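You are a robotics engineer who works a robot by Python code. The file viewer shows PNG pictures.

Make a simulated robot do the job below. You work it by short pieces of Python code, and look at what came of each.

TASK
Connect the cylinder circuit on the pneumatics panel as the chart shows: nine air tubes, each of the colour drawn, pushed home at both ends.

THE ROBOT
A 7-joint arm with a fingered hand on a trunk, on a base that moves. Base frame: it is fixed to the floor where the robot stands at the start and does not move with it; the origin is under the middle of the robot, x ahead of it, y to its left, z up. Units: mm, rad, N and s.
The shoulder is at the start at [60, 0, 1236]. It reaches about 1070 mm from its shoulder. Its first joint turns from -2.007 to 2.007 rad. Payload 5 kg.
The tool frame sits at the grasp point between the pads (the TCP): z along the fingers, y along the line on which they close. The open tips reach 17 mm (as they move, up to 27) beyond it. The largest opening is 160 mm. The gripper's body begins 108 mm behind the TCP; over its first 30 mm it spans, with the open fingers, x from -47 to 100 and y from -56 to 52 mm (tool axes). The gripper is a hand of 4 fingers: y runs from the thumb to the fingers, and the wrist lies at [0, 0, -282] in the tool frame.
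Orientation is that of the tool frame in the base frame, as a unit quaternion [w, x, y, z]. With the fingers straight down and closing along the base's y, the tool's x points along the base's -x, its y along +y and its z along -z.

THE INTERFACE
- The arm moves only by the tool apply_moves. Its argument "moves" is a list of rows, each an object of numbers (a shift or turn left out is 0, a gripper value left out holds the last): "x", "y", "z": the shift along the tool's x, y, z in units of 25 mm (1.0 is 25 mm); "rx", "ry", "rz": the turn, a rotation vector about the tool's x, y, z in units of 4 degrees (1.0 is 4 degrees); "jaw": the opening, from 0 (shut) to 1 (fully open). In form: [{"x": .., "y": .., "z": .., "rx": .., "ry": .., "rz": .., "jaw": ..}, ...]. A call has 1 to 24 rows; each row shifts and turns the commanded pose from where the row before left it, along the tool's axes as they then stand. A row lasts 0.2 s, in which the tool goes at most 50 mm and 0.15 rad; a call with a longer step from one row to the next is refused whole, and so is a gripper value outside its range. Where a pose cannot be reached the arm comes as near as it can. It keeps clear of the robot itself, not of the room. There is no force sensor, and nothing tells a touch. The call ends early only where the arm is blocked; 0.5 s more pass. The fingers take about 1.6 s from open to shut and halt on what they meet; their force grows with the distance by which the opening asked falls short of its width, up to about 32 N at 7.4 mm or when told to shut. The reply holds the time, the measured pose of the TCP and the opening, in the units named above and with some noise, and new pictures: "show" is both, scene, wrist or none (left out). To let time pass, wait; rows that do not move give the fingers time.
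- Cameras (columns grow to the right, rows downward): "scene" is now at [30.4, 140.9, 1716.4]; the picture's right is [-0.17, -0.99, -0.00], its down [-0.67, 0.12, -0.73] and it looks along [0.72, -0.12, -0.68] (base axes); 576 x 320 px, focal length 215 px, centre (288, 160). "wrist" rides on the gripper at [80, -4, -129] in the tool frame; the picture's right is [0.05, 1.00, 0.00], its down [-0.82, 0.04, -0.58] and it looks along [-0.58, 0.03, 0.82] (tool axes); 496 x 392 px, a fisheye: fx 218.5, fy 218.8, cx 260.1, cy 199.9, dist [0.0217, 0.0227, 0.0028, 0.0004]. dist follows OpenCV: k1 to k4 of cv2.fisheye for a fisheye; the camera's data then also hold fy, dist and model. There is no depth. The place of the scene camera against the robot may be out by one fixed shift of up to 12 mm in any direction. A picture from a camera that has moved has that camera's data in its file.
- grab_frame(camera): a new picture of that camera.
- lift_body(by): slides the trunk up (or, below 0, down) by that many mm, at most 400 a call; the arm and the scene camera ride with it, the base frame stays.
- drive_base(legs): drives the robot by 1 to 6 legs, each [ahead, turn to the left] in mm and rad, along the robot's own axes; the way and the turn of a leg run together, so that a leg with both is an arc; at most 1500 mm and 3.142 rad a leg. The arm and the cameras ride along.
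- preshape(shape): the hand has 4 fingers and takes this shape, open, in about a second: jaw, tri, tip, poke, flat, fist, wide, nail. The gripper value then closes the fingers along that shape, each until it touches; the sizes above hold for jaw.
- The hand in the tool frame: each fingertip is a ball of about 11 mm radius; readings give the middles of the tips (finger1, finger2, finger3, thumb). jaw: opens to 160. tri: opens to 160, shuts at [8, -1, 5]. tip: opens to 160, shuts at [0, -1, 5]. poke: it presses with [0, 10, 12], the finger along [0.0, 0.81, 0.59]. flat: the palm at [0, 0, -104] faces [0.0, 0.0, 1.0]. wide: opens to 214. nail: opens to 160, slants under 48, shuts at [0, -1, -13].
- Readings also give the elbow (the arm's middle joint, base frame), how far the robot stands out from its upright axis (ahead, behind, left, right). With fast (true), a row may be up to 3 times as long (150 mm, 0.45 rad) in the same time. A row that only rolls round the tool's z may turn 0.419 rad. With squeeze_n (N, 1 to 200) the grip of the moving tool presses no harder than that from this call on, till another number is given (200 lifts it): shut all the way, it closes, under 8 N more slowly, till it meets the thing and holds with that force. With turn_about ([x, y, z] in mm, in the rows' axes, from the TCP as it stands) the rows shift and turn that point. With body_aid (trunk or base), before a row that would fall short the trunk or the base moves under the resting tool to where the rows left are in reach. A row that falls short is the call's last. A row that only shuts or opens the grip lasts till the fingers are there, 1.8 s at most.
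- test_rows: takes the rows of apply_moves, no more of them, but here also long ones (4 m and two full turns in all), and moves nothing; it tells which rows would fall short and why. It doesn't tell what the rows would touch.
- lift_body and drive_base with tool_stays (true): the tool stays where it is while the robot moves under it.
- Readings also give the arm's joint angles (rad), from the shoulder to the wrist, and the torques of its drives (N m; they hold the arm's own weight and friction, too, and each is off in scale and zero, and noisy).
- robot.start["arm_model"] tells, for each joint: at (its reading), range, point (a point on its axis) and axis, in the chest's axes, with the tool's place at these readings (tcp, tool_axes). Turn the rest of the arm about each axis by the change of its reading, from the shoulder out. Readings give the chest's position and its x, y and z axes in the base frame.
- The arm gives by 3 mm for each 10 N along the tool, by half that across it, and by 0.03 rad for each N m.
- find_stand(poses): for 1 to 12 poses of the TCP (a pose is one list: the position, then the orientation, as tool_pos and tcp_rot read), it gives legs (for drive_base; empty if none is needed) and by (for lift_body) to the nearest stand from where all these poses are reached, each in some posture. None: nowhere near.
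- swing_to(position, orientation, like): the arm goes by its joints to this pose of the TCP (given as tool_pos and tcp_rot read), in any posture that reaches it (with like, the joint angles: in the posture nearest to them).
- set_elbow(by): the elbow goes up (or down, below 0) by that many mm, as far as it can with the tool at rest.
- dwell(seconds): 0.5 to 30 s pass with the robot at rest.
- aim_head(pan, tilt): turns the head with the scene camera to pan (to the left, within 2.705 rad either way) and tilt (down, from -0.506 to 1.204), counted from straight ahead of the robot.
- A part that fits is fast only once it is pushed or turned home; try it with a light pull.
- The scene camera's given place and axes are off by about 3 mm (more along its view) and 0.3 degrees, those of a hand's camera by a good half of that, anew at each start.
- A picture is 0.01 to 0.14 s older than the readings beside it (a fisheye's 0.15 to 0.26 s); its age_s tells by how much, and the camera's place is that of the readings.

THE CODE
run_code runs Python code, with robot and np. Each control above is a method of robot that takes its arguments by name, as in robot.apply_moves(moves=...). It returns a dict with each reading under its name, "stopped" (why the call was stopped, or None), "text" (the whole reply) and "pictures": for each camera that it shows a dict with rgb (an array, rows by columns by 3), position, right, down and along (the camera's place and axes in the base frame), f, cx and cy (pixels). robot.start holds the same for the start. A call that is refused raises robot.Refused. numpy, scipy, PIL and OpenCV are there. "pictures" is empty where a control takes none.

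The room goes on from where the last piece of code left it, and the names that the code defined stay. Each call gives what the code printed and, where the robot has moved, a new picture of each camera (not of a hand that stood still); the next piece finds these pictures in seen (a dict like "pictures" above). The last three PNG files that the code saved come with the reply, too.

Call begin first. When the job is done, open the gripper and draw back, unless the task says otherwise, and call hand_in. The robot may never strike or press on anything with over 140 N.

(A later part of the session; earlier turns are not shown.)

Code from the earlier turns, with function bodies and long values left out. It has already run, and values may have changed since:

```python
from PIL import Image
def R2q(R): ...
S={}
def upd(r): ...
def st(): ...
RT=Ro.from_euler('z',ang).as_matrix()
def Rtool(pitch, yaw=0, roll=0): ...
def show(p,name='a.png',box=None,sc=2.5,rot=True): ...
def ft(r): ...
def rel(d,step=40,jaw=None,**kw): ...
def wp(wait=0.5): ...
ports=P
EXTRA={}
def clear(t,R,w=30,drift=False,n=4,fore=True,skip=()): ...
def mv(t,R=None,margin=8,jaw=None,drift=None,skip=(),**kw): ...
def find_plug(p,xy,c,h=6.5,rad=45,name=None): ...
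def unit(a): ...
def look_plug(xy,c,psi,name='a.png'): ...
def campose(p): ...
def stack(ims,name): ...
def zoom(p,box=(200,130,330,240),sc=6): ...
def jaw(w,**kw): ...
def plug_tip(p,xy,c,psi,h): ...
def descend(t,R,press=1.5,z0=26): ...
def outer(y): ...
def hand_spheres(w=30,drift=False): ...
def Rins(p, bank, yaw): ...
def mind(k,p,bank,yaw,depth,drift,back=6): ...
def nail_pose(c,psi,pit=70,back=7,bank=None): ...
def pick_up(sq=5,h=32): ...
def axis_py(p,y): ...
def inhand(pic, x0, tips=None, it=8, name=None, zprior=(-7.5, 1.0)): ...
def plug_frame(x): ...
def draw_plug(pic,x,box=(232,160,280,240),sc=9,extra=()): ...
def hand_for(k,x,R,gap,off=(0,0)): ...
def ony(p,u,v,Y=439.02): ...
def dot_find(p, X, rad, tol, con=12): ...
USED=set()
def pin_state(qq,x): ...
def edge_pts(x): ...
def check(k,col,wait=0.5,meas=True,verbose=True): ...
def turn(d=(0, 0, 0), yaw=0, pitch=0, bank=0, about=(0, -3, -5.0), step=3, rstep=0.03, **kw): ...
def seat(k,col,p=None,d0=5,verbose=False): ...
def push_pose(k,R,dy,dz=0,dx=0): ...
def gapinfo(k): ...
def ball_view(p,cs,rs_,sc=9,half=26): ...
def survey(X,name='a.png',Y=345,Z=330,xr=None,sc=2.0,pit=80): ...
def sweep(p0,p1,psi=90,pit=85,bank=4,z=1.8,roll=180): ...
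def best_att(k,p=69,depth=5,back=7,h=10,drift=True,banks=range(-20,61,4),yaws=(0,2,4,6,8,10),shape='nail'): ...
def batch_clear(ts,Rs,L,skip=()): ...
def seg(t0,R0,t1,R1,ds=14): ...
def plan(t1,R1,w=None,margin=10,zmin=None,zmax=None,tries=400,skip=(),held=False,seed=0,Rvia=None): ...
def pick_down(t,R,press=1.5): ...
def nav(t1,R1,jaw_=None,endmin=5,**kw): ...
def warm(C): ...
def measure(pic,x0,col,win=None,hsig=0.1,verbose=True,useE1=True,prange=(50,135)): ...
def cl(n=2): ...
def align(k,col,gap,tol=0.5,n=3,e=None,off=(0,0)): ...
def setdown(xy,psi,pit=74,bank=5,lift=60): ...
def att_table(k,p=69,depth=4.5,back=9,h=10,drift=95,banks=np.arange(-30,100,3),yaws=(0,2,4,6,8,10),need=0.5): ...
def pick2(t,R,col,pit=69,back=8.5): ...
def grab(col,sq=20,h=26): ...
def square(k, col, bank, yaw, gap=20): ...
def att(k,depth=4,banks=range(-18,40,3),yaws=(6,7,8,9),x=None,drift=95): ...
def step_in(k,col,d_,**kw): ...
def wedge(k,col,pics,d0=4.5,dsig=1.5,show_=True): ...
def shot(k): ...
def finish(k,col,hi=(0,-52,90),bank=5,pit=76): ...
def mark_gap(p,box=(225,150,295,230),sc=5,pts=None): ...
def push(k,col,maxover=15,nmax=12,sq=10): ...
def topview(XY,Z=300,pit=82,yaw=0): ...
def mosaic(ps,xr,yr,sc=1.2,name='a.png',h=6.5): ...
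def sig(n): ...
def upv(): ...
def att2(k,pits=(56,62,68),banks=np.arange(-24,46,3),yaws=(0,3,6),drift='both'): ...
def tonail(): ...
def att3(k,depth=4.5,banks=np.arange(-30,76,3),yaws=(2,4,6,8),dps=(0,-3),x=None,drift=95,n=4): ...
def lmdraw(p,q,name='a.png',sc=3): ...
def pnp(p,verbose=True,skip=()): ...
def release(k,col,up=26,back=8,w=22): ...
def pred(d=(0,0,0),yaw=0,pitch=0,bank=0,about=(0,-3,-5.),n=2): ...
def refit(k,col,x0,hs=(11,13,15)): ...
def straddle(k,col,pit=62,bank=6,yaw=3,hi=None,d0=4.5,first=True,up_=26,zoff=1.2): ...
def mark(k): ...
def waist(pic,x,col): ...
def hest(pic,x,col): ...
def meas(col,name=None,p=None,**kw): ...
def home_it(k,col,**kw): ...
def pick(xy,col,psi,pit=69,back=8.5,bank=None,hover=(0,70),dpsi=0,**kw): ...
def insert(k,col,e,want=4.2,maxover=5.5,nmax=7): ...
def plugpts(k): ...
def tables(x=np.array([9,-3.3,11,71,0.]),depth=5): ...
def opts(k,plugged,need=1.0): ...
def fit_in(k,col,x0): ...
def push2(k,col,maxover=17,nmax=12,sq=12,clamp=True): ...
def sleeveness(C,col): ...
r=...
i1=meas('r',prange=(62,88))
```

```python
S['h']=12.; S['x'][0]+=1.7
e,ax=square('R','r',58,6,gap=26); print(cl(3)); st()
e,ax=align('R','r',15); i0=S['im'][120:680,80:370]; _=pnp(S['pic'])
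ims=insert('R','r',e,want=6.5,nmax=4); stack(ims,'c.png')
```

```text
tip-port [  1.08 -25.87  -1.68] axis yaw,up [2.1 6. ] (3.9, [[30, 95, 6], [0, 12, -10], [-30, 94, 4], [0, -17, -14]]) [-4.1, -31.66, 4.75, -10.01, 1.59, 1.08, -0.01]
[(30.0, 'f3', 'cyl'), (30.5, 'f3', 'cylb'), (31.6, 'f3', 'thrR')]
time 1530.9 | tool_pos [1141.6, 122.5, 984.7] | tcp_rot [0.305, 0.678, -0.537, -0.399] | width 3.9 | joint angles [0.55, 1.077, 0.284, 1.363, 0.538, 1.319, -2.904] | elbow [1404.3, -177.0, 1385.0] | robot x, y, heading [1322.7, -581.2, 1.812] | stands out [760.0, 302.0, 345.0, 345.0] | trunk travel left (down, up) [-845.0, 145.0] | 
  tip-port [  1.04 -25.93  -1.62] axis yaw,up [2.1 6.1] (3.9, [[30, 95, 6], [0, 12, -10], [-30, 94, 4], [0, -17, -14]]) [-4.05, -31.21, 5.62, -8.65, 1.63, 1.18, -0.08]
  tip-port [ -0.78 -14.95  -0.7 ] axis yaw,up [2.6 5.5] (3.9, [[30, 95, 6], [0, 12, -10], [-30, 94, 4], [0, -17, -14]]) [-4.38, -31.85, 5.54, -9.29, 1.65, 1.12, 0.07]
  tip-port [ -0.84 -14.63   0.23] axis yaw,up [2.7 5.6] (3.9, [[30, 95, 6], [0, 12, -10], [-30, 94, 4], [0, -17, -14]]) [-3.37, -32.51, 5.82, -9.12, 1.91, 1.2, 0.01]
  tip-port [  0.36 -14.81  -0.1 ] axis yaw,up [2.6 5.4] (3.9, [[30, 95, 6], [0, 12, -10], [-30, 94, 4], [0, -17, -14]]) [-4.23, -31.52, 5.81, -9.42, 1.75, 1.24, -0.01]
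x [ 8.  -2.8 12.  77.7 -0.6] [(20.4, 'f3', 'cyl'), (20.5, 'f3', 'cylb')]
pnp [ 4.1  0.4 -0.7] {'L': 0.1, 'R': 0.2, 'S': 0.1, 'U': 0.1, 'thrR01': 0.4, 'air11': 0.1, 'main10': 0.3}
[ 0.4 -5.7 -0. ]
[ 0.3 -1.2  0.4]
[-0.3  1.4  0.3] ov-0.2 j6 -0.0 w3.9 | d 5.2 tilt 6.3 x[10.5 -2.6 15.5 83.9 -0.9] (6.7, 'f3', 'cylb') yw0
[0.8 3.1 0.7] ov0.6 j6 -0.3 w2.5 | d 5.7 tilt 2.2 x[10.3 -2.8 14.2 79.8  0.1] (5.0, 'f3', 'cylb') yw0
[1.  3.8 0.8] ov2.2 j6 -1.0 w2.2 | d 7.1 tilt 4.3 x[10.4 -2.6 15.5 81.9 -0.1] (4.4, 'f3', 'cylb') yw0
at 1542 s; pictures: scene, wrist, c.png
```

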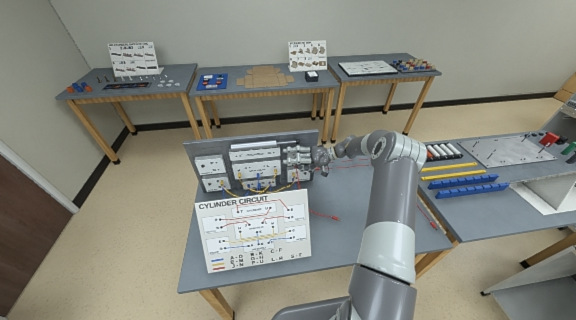

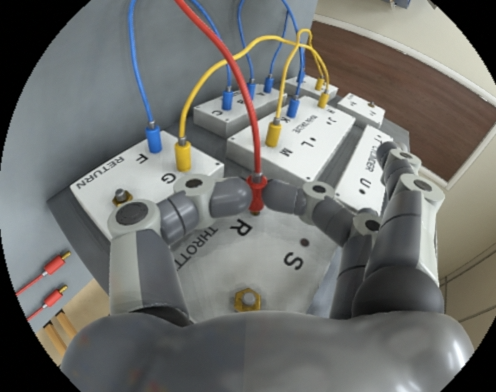

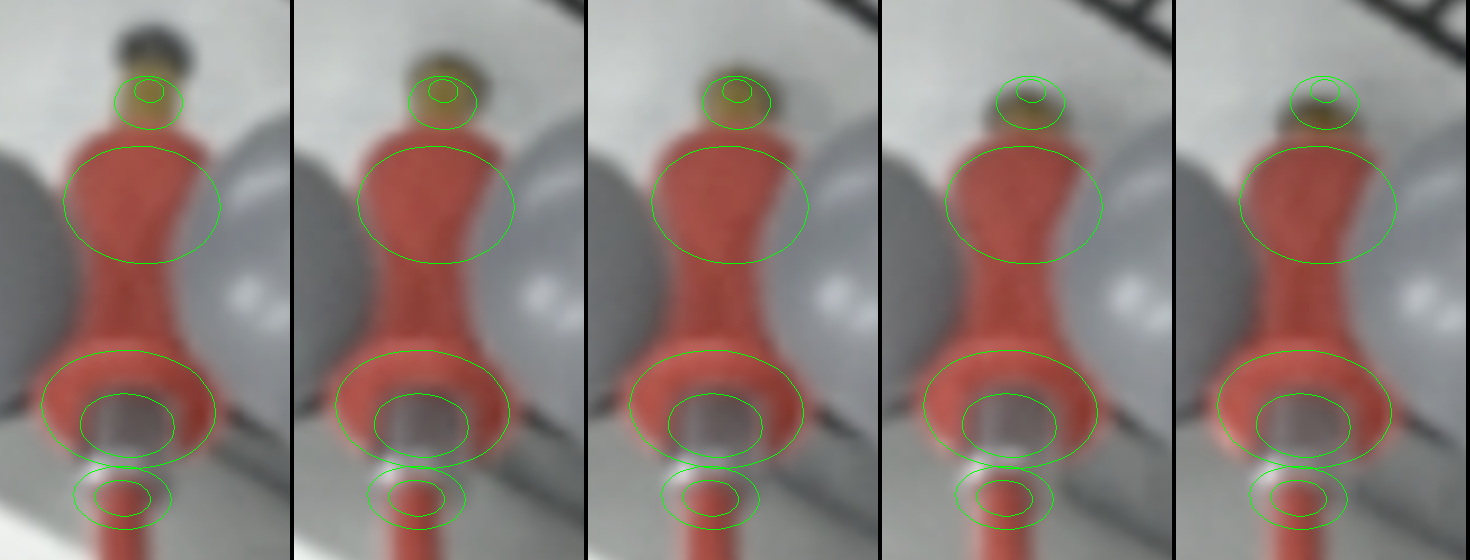

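```python
import inspect
print({k:(np.round(v,2) if isinstance(v,(np.ndarray,float)) else v) for k,v in S.items() if k in('x','xm','h','over','ycmd','d','drift','notube','j0')})
s=shot('R'); print(S['r']['joint torques'],S['r']['width'],cl()); 
im=refit('R','r',S['xm'],hs=(12,14,15.5)); Image.fromarray(im).save('a.png')
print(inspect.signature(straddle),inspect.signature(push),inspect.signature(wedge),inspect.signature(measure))
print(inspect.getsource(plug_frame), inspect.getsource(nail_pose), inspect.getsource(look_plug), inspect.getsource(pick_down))
```

```text
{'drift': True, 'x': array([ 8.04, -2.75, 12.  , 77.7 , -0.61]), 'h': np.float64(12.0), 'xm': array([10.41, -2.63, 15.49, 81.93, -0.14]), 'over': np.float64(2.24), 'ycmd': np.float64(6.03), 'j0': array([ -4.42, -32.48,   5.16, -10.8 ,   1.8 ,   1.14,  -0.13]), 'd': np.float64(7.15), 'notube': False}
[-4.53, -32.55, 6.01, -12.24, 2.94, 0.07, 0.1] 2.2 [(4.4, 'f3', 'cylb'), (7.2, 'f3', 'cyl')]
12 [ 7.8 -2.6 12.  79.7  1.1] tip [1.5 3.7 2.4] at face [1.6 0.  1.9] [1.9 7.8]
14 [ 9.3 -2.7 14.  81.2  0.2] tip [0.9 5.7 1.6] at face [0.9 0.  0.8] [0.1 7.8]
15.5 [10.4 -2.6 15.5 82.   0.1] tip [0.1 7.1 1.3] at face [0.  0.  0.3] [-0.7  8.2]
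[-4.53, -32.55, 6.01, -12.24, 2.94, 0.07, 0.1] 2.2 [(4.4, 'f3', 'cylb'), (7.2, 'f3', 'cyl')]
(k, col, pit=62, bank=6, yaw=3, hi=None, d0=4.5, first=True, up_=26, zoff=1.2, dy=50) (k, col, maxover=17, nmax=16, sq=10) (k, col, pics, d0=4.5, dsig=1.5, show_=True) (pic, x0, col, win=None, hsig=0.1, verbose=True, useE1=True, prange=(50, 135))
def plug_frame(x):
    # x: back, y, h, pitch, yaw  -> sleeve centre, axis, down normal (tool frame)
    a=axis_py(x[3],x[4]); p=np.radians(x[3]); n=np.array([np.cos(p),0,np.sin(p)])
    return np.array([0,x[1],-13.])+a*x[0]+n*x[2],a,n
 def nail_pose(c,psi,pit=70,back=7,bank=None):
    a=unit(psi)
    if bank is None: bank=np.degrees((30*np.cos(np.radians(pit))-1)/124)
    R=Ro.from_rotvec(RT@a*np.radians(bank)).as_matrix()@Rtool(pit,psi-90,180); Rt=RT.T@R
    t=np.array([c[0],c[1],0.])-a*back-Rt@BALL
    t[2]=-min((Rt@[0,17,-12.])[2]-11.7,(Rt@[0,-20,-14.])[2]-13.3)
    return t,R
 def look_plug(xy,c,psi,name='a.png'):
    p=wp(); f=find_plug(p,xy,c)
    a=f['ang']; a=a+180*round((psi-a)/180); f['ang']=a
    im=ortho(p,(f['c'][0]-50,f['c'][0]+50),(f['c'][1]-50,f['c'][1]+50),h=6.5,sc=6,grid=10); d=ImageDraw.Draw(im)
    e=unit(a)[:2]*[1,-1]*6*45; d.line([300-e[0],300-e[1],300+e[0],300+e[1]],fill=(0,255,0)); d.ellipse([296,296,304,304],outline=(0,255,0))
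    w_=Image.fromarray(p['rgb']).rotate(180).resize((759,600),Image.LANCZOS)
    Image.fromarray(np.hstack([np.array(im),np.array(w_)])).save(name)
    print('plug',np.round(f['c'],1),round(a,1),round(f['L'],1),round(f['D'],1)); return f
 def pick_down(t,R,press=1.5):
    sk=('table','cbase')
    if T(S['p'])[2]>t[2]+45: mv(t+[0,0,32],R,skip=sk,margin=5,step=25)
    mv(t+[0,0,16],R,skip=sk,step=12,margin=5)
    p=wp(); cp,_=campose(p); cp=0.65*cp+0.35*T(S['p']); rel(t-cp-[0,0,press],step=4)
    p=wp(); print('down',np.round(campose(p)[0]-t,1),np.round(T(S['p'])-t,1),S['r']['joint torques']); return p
at 1542 s; pictures: scene, wrist, a.png
```

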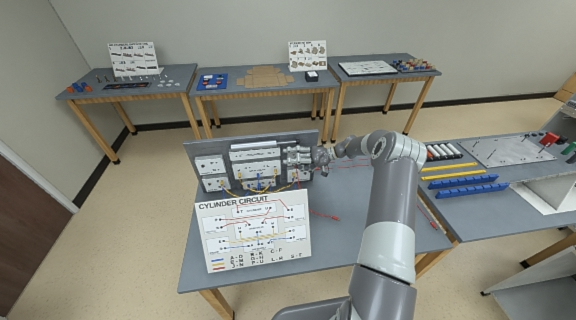

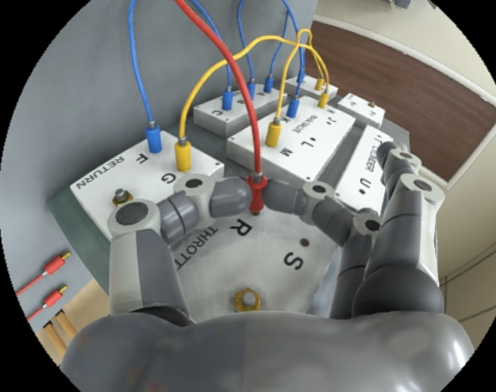

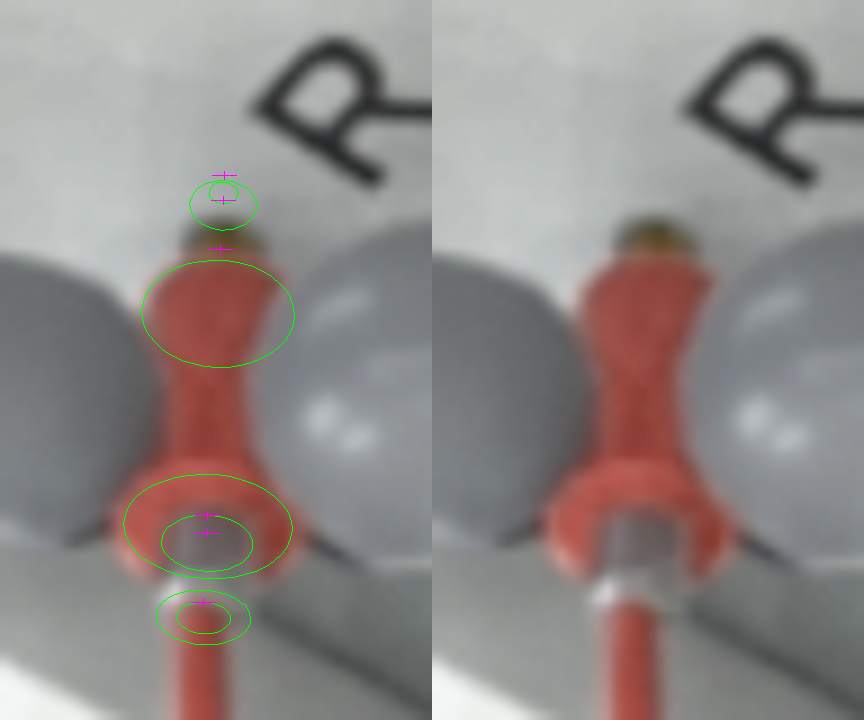

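```python
ims=insert('R','r',None,want=9,nmax=1)
stack(ims,'a.png'); print(S['over'],cl())
```

```text
[0.7 4.7 0.7] ov3.7 j6 -1.5 w2.2 | d 7.6 tilt 4.1 x[ 9.9 -2.6 15.1 81.8 -0.6] (3.5, 'f3', 'cylb') yw0
3.7395273656919468 [(3.5, 'f3', 'cylb'), (6.3, 'f3', 'cyl')]
at 1543 s; pictures: scene, wrist, a.png
```

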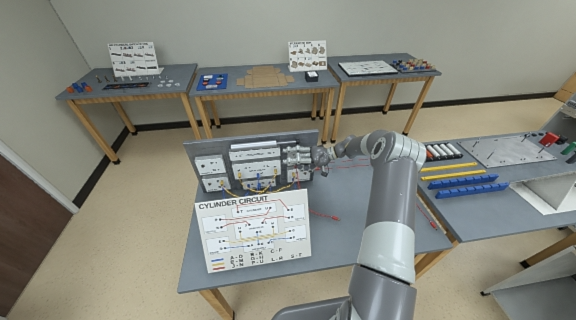

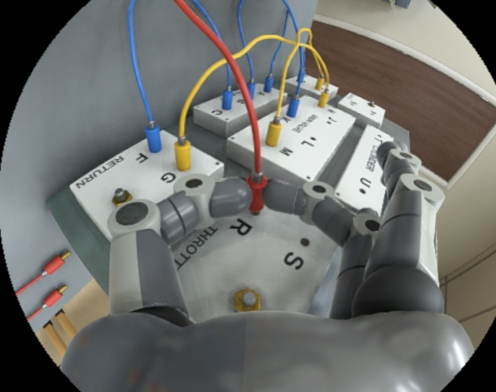

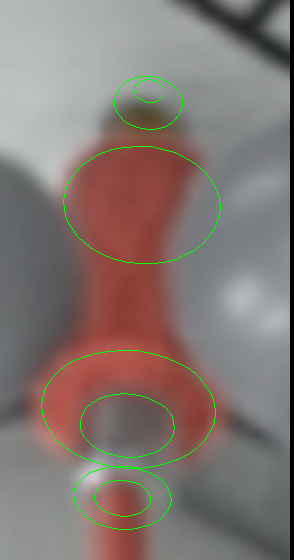

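```python
PARK={'R':dict(p=S['p'].copy(),R=S['R'].copy(),x=S['xm'].copy(),cam=campose(S['qq']),over=S['over'],q=S['r']['joint angles'] if 'joint angles' in S['r'] else None)}
print(S['r'].keys())
ims=release('R','r',w=16); stack(ims,'a.png'); print(S['z'])
```

```text
dict_keys(['stopped', 'text', 'time', 'tool_pos', 'tcp_rot', 'width', 'shape', 'fingertips', 'joint angles', 'joint torques', 'elbow', 'trunk travel left (down, up)', 'robot x, y, heading', 'stands out', 'chest position', 'chest axes', 'head pan, tilt', 'pictures'])
wedge R d,dx,dz [ 4.9  0.2 -3.1] misfit 0.02
[ 4.909  0.153 -3.051]
at 1549 s; pictures: scene, wrist, a.png
```

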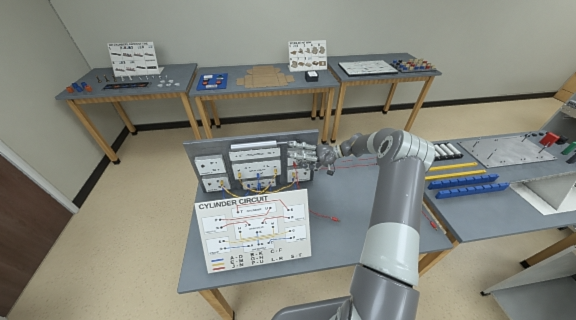

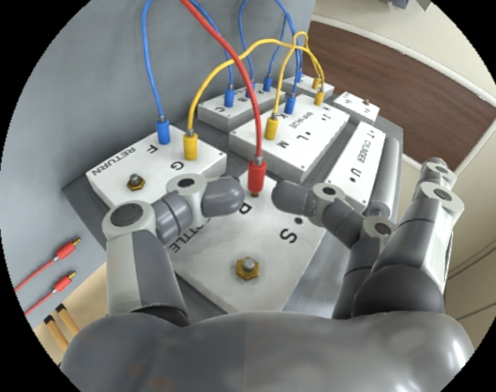

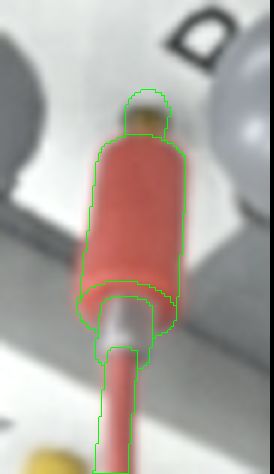

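```python
for x in ([9,-2.7,8,70,0],[9,-2.7,8,74,0],[10.5,-2.7,8,70,0]):
    att3('R',depth=8,banks=np.arange(45,80,3),yaws=(4,6,8),dps=(0,),x=np.array(x,float))
x=np.array([9,-2.7,8,71,0.])
for w,dr in((24,False),(20,False),(5,95),(5,124)):
    R=Rins(69,58,6); print(w,dr,clear(hand_for('R',x,R,-8),R,w,dr,n=3))
print(S['r']['fingertips'])
```

```text
R dp 0 yaw 4 [(57, 1.4), (60, 0.4), (63, -1.2), (54, -1.7)] [(1.4, 'f3', 'cylb'), (2.5, 'f3', 'cyl')]
R dp 0 yaw 6 [(57, 3.2), (60, 2.3), (63, 0.6), (54, -0.8)] [(3.2, 'f3', 'cyl'), (3.8, 'f3', 'cylb')]
R dp 0 yaw 8 [(57, 4.7), (60, 4.4), (63, 2.4), (54, 1.0)] [(4.7, 'f3', 'cyl'), (6.1, 'f3', 'cylb')]
R dp 0 yaw 4 [(57, 0.6), (60, 0.3), (63, -0.5), (66, -1.8)] [(0.6, 'f3', 'cyl'), (1.4, 'f3', 'cylb')]
R dp 0 yaw 6 [(60, 2.7), (57, 1.5), (63, 1.5), (66, -0.3)] [(2.7, 'f3', 'cylb'), (5.6, 'f3', 'cyl')]
R dp 0 yaw 8 [(60, 5.2), (63, 3.6), (57, 3.2), (66, 1.8)] [(5.2, 'f3', 'cylb'), (7.0, 'f3', 'cyl')]
R dp 0 yaw 4 [(57, 2.4), (60, 1.1), (63, -0.4), (54, -1.5)] [(2.4, 'f3', 'cylb'), (2.7, 'f3', 'cyl')]
R dp 0 yaw 6 [(57, 3.8), (60, 3.2), (63, 1.2), (54, -0.1)] [(3.8, 'f3', 'cyl'), (4.8, 'f3', 'cylb')]
R dp 0 yaw 8 [(57, 5.5), (60, 5.3), (63, 3.3), (54, 2.0)] [(5.5, 'f3', 'cyl'), (7.2, 'f3', 'cylb')]
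24 False [(2.7, 'f3', 'cylb'), (13.0, 'thtip', 'thrR'), (13.7, 'th', 'ret')]
20 False [(2.7, 'f3', 'cylb'), (13.2, 'thtip', 'thrR'), (14.3, 'th', 'thrR')]
5 95 [(3.9, 'f3', 'cylb'), (4.1, 'f3', 'cyl'), (6.7, 'f3', 'thrR')]
5 124 [(2.5, 'f3', 'cylb'), (12.2, 'th', 'thrR'), (14.0, 'thtip', 'thrR')]
[[30.2, 124.8, -14.9], [-0.2, 19.2, -11.0], [-29.9, 124.7, -14.3], [-0.2, -21.3, -13.3]]
at 1549 s; pictures: none, as the robot has not moved
```

```python
def rg_down(k,col,bank,yaw,pit=69,back=9,h=8,w=22,d0=5,first=True,up=24):
    R=Rins(pit,bank,yaw); x=np.array([back,-2.0,h,pit+2,0.]); c,a,n=plug_frame(x); u=-(RT.T@R@n)
    def tg(z): return ports[k]+[0.55*z[1],-(27-z[0]),0.55*z[2]]-RT.T@R@c
    z=np.array([d0,0,-2.5])
    if abs(S['r']['width']-w)>2: jaw(w)
    S['drift']=False
    if first: nav(tg(z)+u*up+[0,-5,0],R,step=10,rstep=0.06,endmin=2)
    s=shot(k); z,m=wedge(k,col,[s],d0=d0,dsig=3); S['z']=z; ims=list(S['wim'])
    for uu in (10,0):
        cp,_=campose(S['qq']); d=tg(z)+u*uu-cp; print('move',np.round(d,1),pred(d)); assert pred(d)[0][0]>0.8
        rel(d,step=3); shot(k)
    cp,_=campose(S['qq']); print('err',np.round(cp-tg(z),1),cl())
    S['x'],im=measure(S['pic'],x,col,useE1=False,prange=(pit-6,pit+10)); S['h']=h
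    return ims+[im]
ims=rg_down('R','r',58,6.5); stack(ims,'a.png')
```

```text
wedge R d,dx,dz [ 5.  -0.4 -3.2] misfit 0.02
move [-14.1   3.8  -6.1] [(6.4, 'f3', 'cylb'), (14.6, 'th', 'thrR')]
move [-8.8  0.2 -5.2] [(6.2, 'f3', 'cylb'), (16.1, 'thtip', 'thrR')]
err [-0.3  0.2  0.7] [(5.9, 'f3', 'cylb'), (15.9, 'th', 'thrR')]
plug in hand [ 8.1 -2.3  8.  75.9 -3.3] res [ 0.  -0.1  0.5 -0.4] w 4.3 20.9
at 1560 s; pictures: scene, wrist, a.png
```

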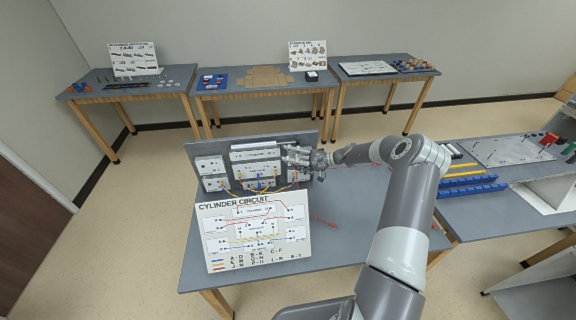

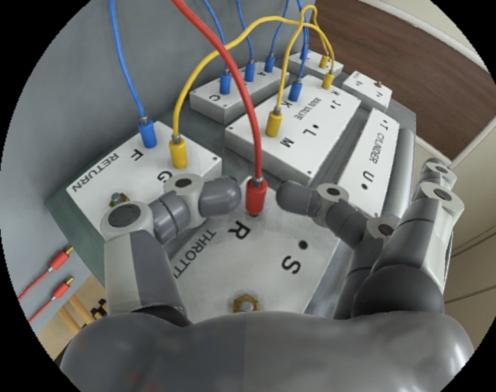

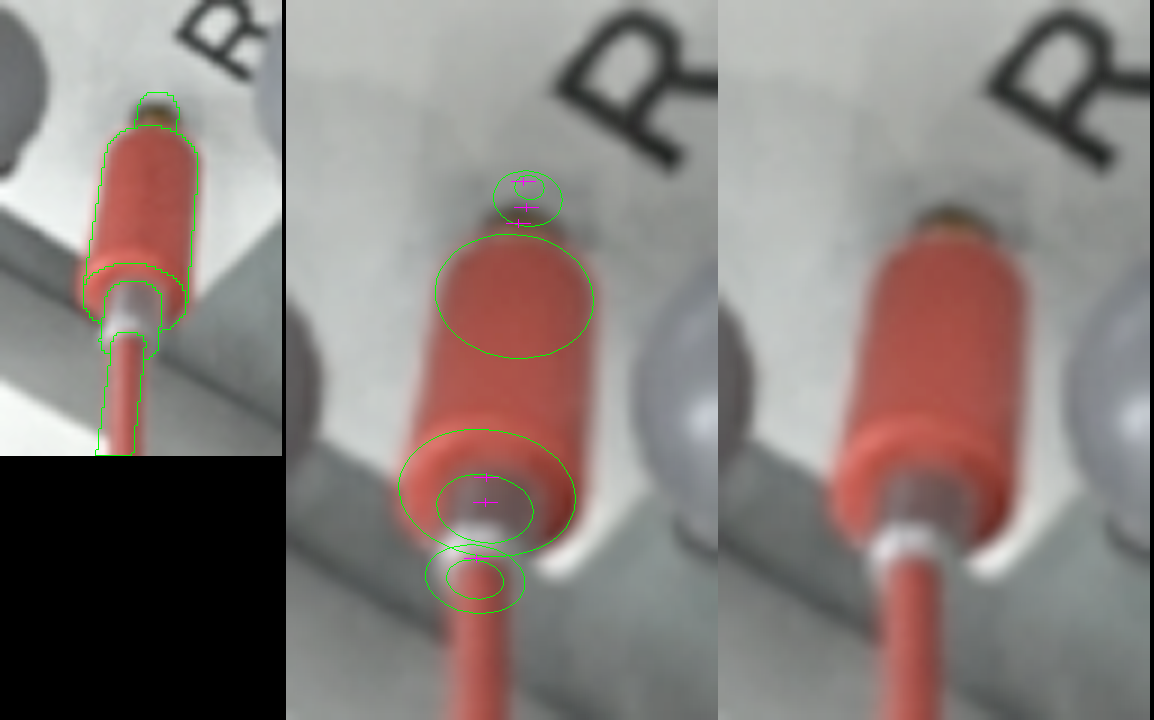

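```python
j0=np.array(S['r']['joint torques']); jaw(0,squeeze_n=5); S['drift']=True; robot.dwell(seconds=0.6); shot('R'); print(ft(S['r']),np.round(np.array(S['r']['joint torques'])-j0,1))
im=refit('R','r',S['x'],hs=(7,9,11)); print(hest(S['pic'],S['x'],'r')); Image.fromarray(im).save('a.png')
```

```text
(1565.8, 7.9, [[30, 102, 2], [0, 13, -12], [-30, 100, 3], [0, -17, -14]]) [-0.6 -0.2  0.9 -1.2  0.1  0.1  0.1]
7 [ 5.5 -1.9  7.  74.9 -3.1] tip [2.7 2.  1.6] at face [2.6 0.  1.4] [-3.2  5.7]
9 [ 7.6 -1.7  9.  76.2 -3. ] tip [1.7 4.4 1.4] at face [1.3 0.  0.9] [-4.3  6.4]
11 [ 9.5 -1.6 11.  77.3 -2.8] tip [0.6 6.6 1.3] at face [-0.   0.   0.5] [-5.2  7.2]
[-4.46, -30.32, 8.39, -8.48, 1.74, 1.04, -0.03] 7.9 [(1.4, 'f3', 'cylb'), (5.2, 'f3', 'cyl')]
waist 8.1 h 9.0 width 7.9
8.956666666666665
at 1566 s; pictures: scene, wrist, a.png
```

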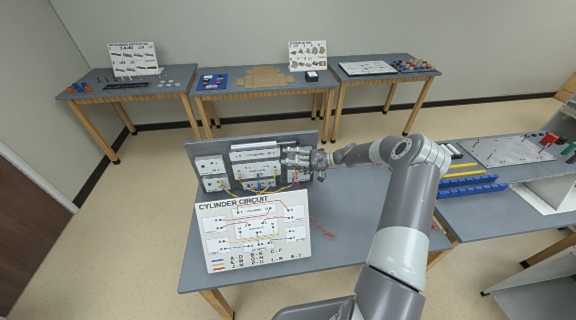

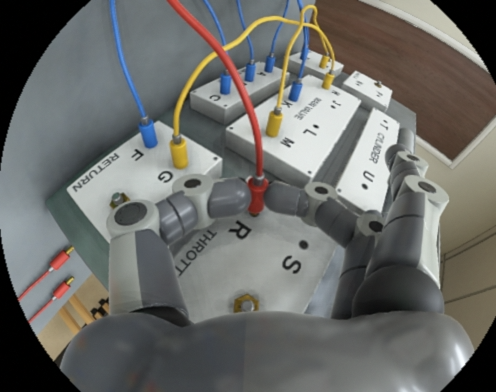

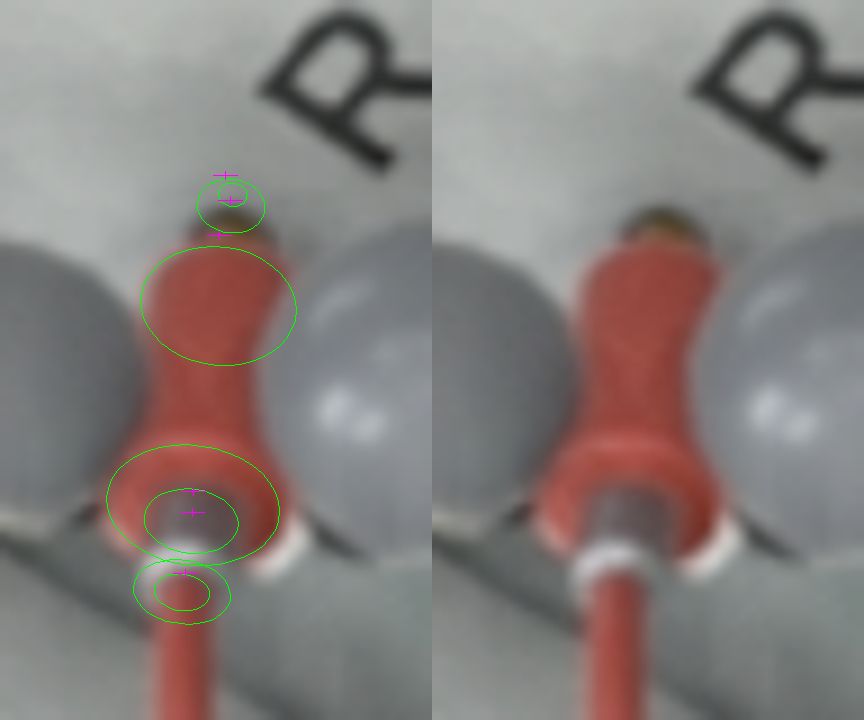

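```python
jaw(0,squeeze_n=12); robot.dwell(seconds=1.5); shot('R'); print(ft(S['r']),np.round(np.array(S['r']['joint torques'])-j0,1),cl())
u=upv(); print(u)
for yw in(0,1,2): print(yw,pred([0.3,0,1.5],yaw=yw*u[2],pitch=-yw*u[0]),pred([0.3,3.5,1.5],yaw=yw*u[2],pitch=-yw*u[0]))
im=refit('R','r',S['x'],hs=(9,10,11)); print(hest(S['pic'],S['x'],'r')); Image.fromarray(im).save('a.png')
```

```text
(1571.7, 7.0, [[30, 94, 4], [0, 13, -12], [-30, 95, 4], [0, -17, -14]]) [-1.2  0.4  1.1 -1.3  0.2  0.2 -0.1] [(4.8, 'f3', 'cyl'), (4.8, 'f3', 'cylb')]
[ 0.849 -0.117  0.515]
0 [(3.5, 'f3', 'cylb'), (5.1, 'f3', 'cyl')] [(1.5, 'f3', 'cylb'), (3.8, 'f3', 'cyl')]
1 [(4.2, 'f3', 'cylb'), (5.8, 'f3', 'cyl')] [(2.3, 'f3', 'cylb'), (4.2, 'f3', 'cyl')]
2 [(5.0, 'f3', 'cylb'), (6.6, 'f3', 'cyl')] [(3.0, 'f3', 'cylb'), (4.8, 'f3', 'cyl')]
9 [ 7.5 -2.   9.  76.  -2.4] tip [1.5 4.2 1.4] at face [1.2 0.  0.9] [-3.9  6.9]
10 [ 8.5 -1.9 10.  76.7 -2.1] tip [1.  5.4 1.5] at face [0.6 0.  0.8] [-4.3  7.5]
11 [ 9.4 -1.9 11.  77.4 -1.7] tip [0.4 6.5 1.6] at face [-0.1  0.   0.6] [-4.6  8.2]
[-5.09, -29.66, 8.68, -8.66, 1.88, 1.15, -0.24] 7.0 [(4.8, 'f3', 'cyl'), (4.8, 'f3', 'cylb')]
waist 7.7 h 9.5 width 7.0
9.540000000000001
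at 1572 s; pictures: scene, wrist, a.png
```

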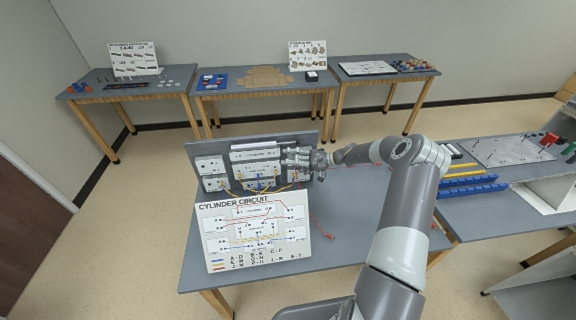

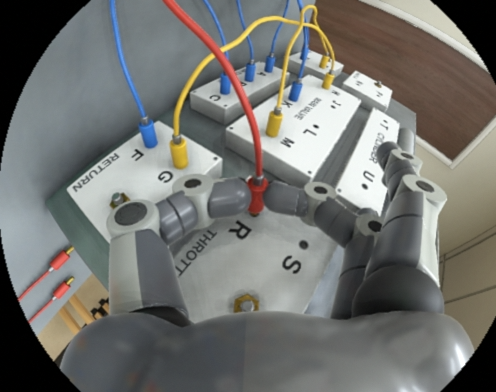

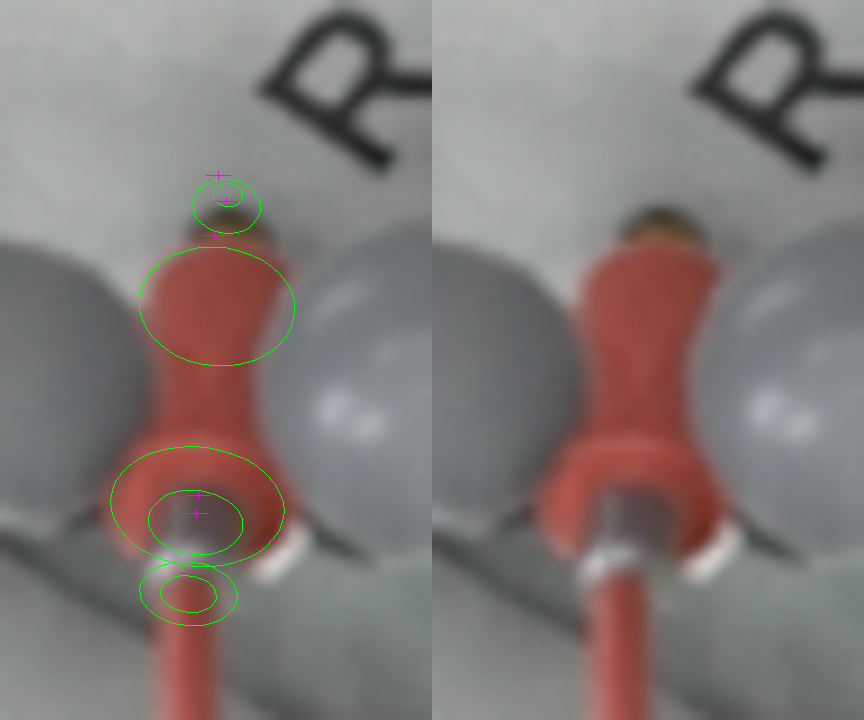

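```python
S['x']=np.array([8,-1.95,9.5,76.3,-2.2]); c,a,n=plug_frame(S['x']); ab=c+a*22; u=upv(); ty=RT.T@S['R'][:,1]; print(ty)
for hp in(3,5):
  for yw in (0,1):
    kw=dict(yaw=hp*u[0]+yw*u[2],pitch=hp*u[2]-yw*u[0],about=ab); print(hp,yw,pred(ty*0.8,**kw),pred(ty*0.8+[0,3.2,0],**kw))
```

```text
[-0.527 -0.11   0.843]
3 0 [(3.8, 'f3', 'cylb'), (4.8, 'f3', 'cyl')] [(1.8, 'f3', 'cylb'), (3.6, 'f3', 'cyl')]
3 1 [(5.1, 'f3', 'cylb'), (5.7, 'f3', 'cyl')] [(2.9, 'f3', 'cylb'), (4.3, 'f3', 'cyl')]
5 0 [(3.4, 'f3', 'cylb'), (5.0, 'f3', 'cyl')] [(1.2, 'f3', 'cylb'), (3.8, 'f3', 'cyl')]
5 1 [(4.7, 'f3', 'cylb'), (6.0, 'f3', 'cyl')] [(2.5, 'f3', 'cylb'), (4.5, 'f3', 'cyl')]
at 1572 s; pictures: none, as the robot has not moved
```

```python
hp,yw=4,0.7; turn(ty*0.8,yaw=hp*u[0]+yw*u[2],pitch=hp*u[2]-yw*u[0],about=ab,step=1.5,rstep=0.02); shot('R')
im0=refit('R','r',S['x'],hs=(9.5,)); ims=[]
y0=campose(S['qq'])[0][1]
for i in range(2):
    turn([0,1.7,0],step=1.5); shot('R'); print('adv',round(campose(S['qq'])[0][1]-y0,1),np.round(np.array(S['r']['joint torques'])-j0,1)); im=refit('R','r',S['x'],hs=(9.5,)); ims.append(im[:,432:])
stack([im0[:,432:]]+ims,'a.png')
```

```text
9.5 [ 7.7 -2.1  9.5 77.2 -3.2] tip [1.8 4.6 1.4] at face [1.6 0.  1. ] [-2.1  5.5]
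[-4.95, -32.82, 9.77, -9.49, 2.33, 1.52, -0.26] 6.8 [(4.7, 'f3', 'cylb'), (6.1, 'f3', 'cyl')]
adv 0.9 [-1.5 -2.7  2.9 -3.3  1.1  0.1 -0. ]
9.5 [ 7.1 -1.9  9.5 78.2 -4.5] tip [2.3 5.  1.3] at face [2.  0.  0.9] [-3.5  5. ]
[-5.35, -32.82, 10.45, -10.61, 2.76, 1.07, -0.15] 6.8 [(4.0, 'f3', 'cylb'), (5.5, 'f3', 'cyl')]
adv 2.3 [-2.7 -2.6  1.8 -3.3  1.2 -0.1  0. ]
9.5 [ 6.7 -1.9  9.5 79.3 -4.2] tip [2.8 6.1 1.7] at face [2.4 0.  1.1] [-4.3  5.9]
[-6.5, -32.71, 9.36, -10.59, 2.82, 0.88, -0.09] 6.8 [(3.2, 'f3', 'cylb'), (5.0, 'f3', 'cyl')]
at 1576 s; pictures: scene, wrist, a.png
```

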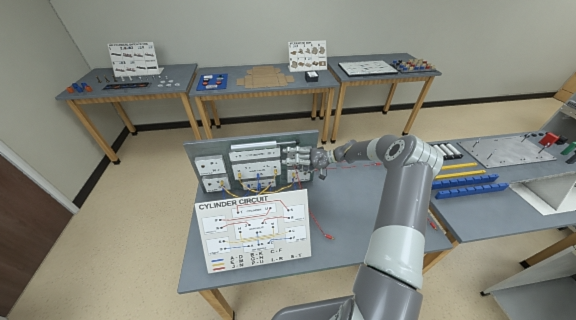

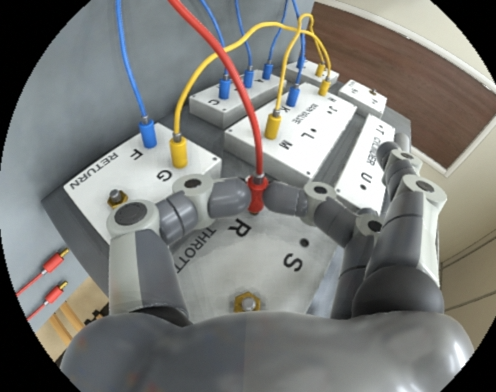

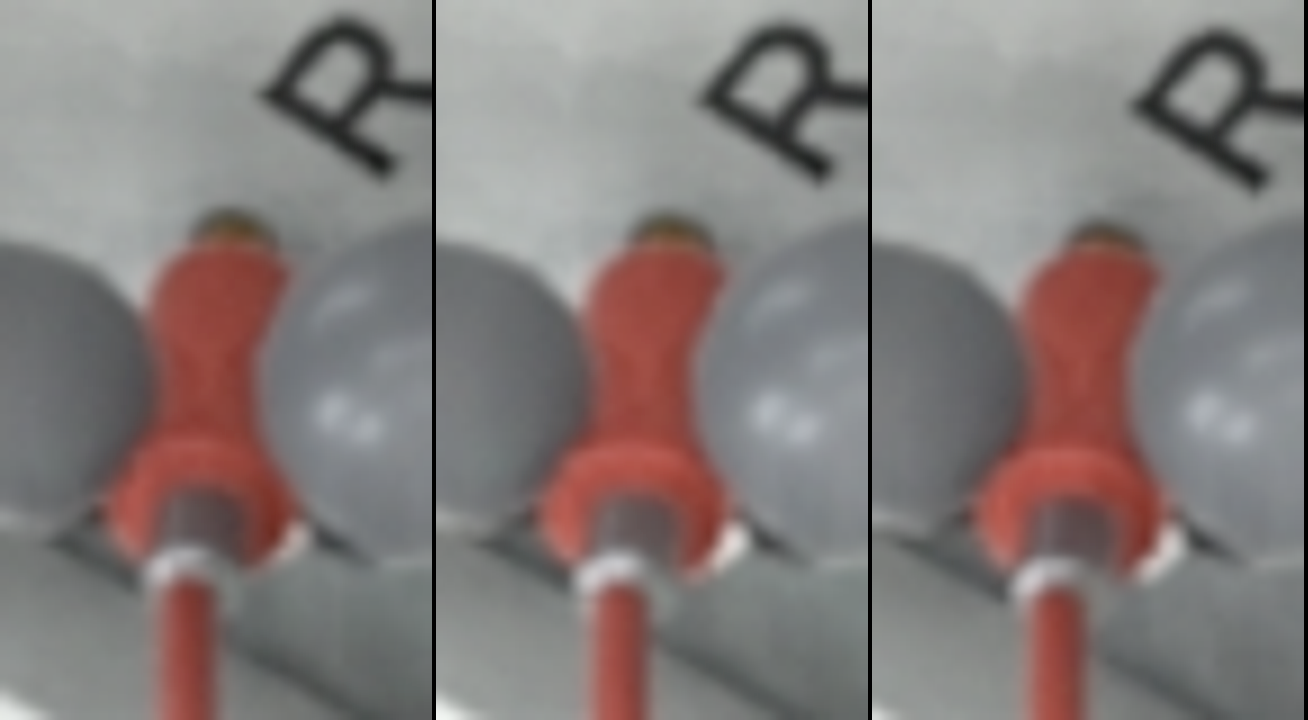

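```python
S['over']=0.3
ims=release('R','r',w=18); stack(ims,'a.png'); print(S['z'])
```

```text
wedge R d,dx,dz [ 6.8 -1.1 -3.4] misfit 0.02
[ 6.779 -1.055 -3.436]
at 1581 s; pictures: scene, wrist, a.png
```

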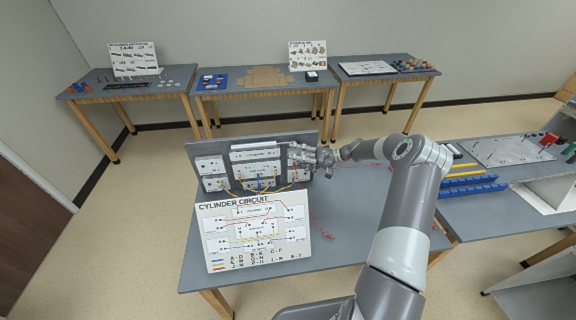

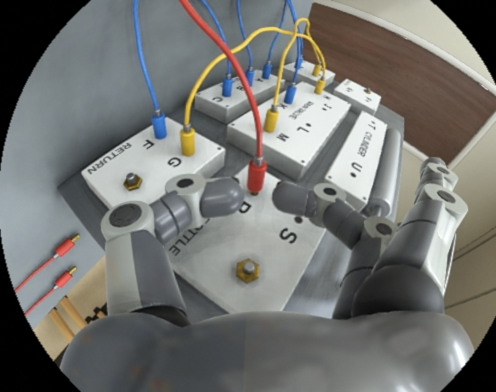

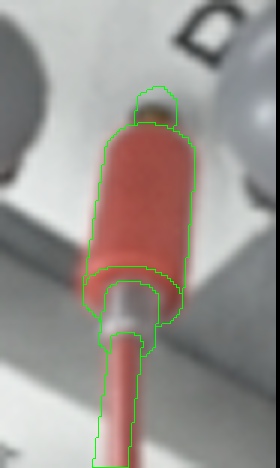

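```python
def park(k,d):
    USED.add(k); o=13.5-d; EXTRA['plug'+k]=(np.array([ports[k]+[0,-y-o,-0.07*y] for y in(4,10,16,23)]),6.5); EXTRA['fer'+k]=(np.array([ports[k]+[0,-y-o,-2.5] for y in(28,31.5)]),3.6)
def unpark(k):
    USED.discard(k); EXTRA.pop('plug'+k,None); EXTRA.pop('fer'+k,None)
print(list(EXTRA.keys()))
turn(upv()*30+[0,-25,0],step=8); park('R',6.8)
nav([660,330,260],Rtool(80,-30,180),step=20); p=topview((690,230),220,yaw=-40); mosaic([p],(520,820),(50,400),sc=2)
print(S['r']['joint angles'])
```

```text
['plugA', 'plugD', 'plugC', 'plugF', 'ferC', 'ferA', 'ferD', 'ferF', 'plugB', 'ferB', 'plugK', 'ferK', 'plugG', 'ferG', 'plugH', 'ferH', 'plugM', 'ferM', 'plugE', 'ferE']
[0.054, 0.496, -0.288, 1.918, -0.047, 0.717, -1.464]
at 1587 s; pictures: scene, wrist, a.png
```

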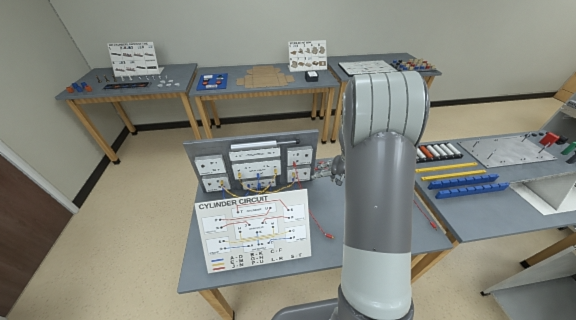

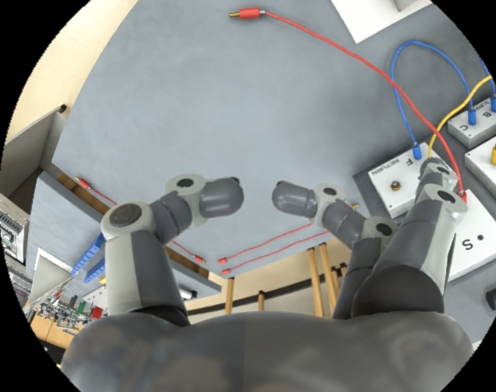

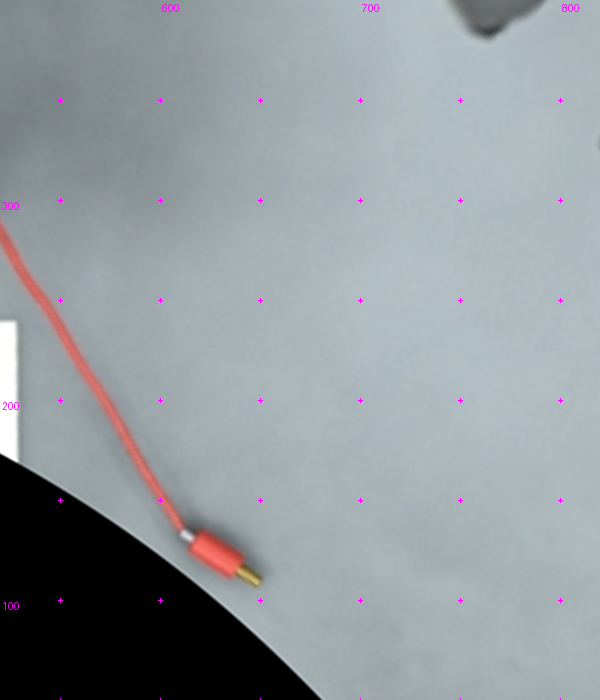

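```python
p=topview((690,150),200,yaw=-90); f=find_plug(p,(628,123),'r'); print(f)
p=wp(3); f=find_plug(p,(628,123),'r'); print(f); mosaic([p],(500,800),(20,320),sc=2)
for xy in((628,123),(650,130),(670,140)):
  for psi,pit in((-32,68),(-40,68),(-40,80),(-50,68),(-60,68),(-70,68),(-80,68)):
    t,R=nail_pose(xy,psi,pit,9); print(xy,psi,pit,clear(t,R,24,False,n=2,skip=('table','cbase')))
print(S['r']['joint angles'])
```

```text
{'c': array([626.712, 123.48 ]), 'ang': np.float64(146.6202758192667), 'L': np.float64(27.871398144764385), 'D': np.float64(13.781064511960412)}
{'c': array([626.802, 123.446]), 'ang': np.float64(146.67949858887727), 'L': np.float64(27.870868858574305), 'D': np.float64(13.706182566796924)}
(628, 123) -32 68 [(-28.3, 'wrist', 'chart'), (-16.4, 'palm', 'chart')]
(628, 123) -40 68 [(-32.7, 'wrist', 'chart'), (-6.4, 'palm', 'chart')]
(628, 123) -40 80 [(7.6, 'palm', 'chart'), (18.2, 'wrist', 'chart')]
(628, 123) -50 68 [(-33.1, 'wrist', 'chart'), (5.2, 'palm', 'chart')]
(628, 123) -60 68 [(-19.0, 'wrist', 'chart'), (8.9, 'fore', 'chart')]
(628, 123) -70 68 [(-0.6, 'wrist', 'chart'), (14.0, 'fore', 'chart')]
(628, 123) -80 68 [(18.8, 'wrist', 'chart'), (24.1, 'fore', 'chart')]
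(650, 130) -32 68 [(-19.1, 'wrist', 'chart'), (6.0, 'palm', 'chart')]
(650, 130) -40 68 [(-20.6, 'wrist', 'chart'), (13.3, 'palm', 'chart')]
(650, 130) -40 80 [(29.7, 'palm', 'chart'), (36.2, 'wrist', 'chart')]
(650, 130) -50 68 [(-11.2, 'wrist', 'chart'), (13.7, 'fore', 'chart')]
(650, 130) -60 68 [(4.0, 'wrist', 'chart'), (17.7, 'fore', 'chart')]
(650, 130) -70 68 [(22.5, 'wrist', 'chart'), (27.0, 'fore', 'chart')]
(650, 130) -80 68 [(39.8, 'fore', 'chart'), (41.8, 'wrist', 'chart')]
(670, 140) -32 68 [(-7.1, 'wrist', 'chart'), (22.3, 'fore', 'chart')]
(670, 140) -40 68 [(-2.3, 'wrist', 'chart'), (19.6, 'fore', 'chart')]
(670, 140) -40 80 [(50.7, 'palm', 'chart'), (51.4, 'wrist', 'chart')]
(670, 140) -50 68 [(9.4, 'wrist', 'chart'), (21.8, 'fore', 'chart')]
(670, 140) -60 68 [(26.0, 'wrist', 'chart'), (29.7, 'fore', 'chart')]
(670, 140) -70 68 [(41.7, 'fore', 'chart'), (44.7, 'wrist', 'chart')]
(670, 140) -80 68 [(56.2, 'fore', 'chart'), (64.1, 'wrist', 'chart')]
[-0.195, 0.483, -0.567, 2.094, 0.033, 0.688, -0.67]
at 1593 s; pictures: scene, wrist, a.png
```

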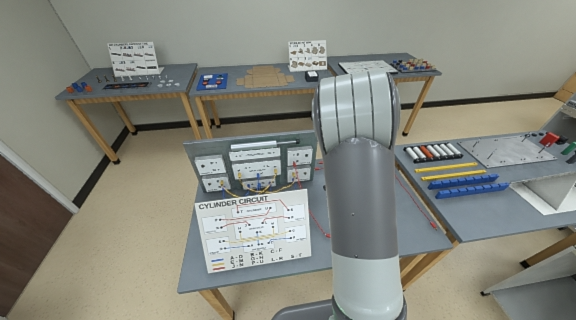

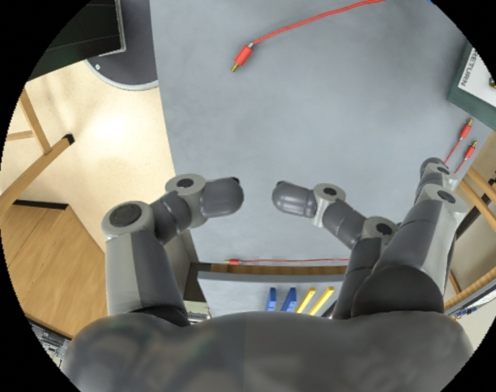

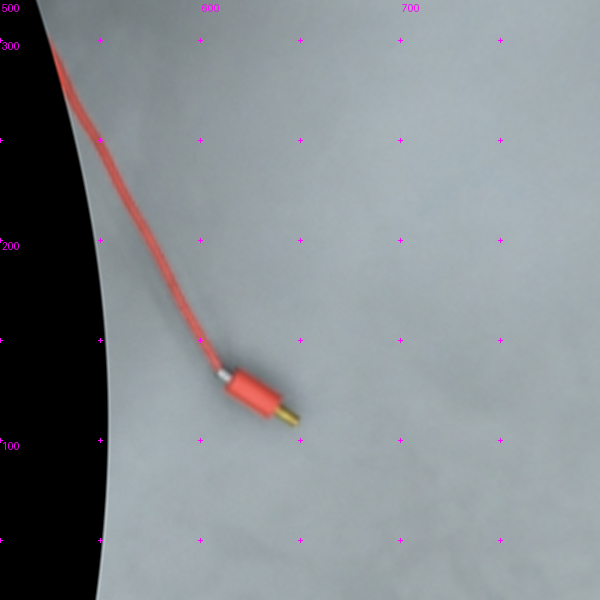

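```python
t,R=nail_pose((627,123.5),-37,86,2); print(t,clear(t,R,24,False,n=3,skip=('table','cbase')))
nav(t+[12,0,70],R,jaw_=24,step=20); f=look_plug((627,123.5),'r',-33)
t,R=nail_pose(f['c']-1.5*unit(f['ang'])[:2],f['ang']-3,86,2); print(t,clear(t,R,24,False,n=3,skip=('table','cbase')))
```

```text
[627.098 125.447  -0.42 ] [(21.4, 'cam', 'chart'), (25.7, 'palm', 'chart'), (37.2, 'th', 'chart')]
plug [627.  123.1] -33.7 28.7 13.7
[625.81  125.838  -0.42 ] [(20.9, 'cam', 'chart'), (24.4, 'palm', 'chart'), (36.2, 'th', 'chart')]
at 1596 s; pictures: scene, wrist, a.png
```

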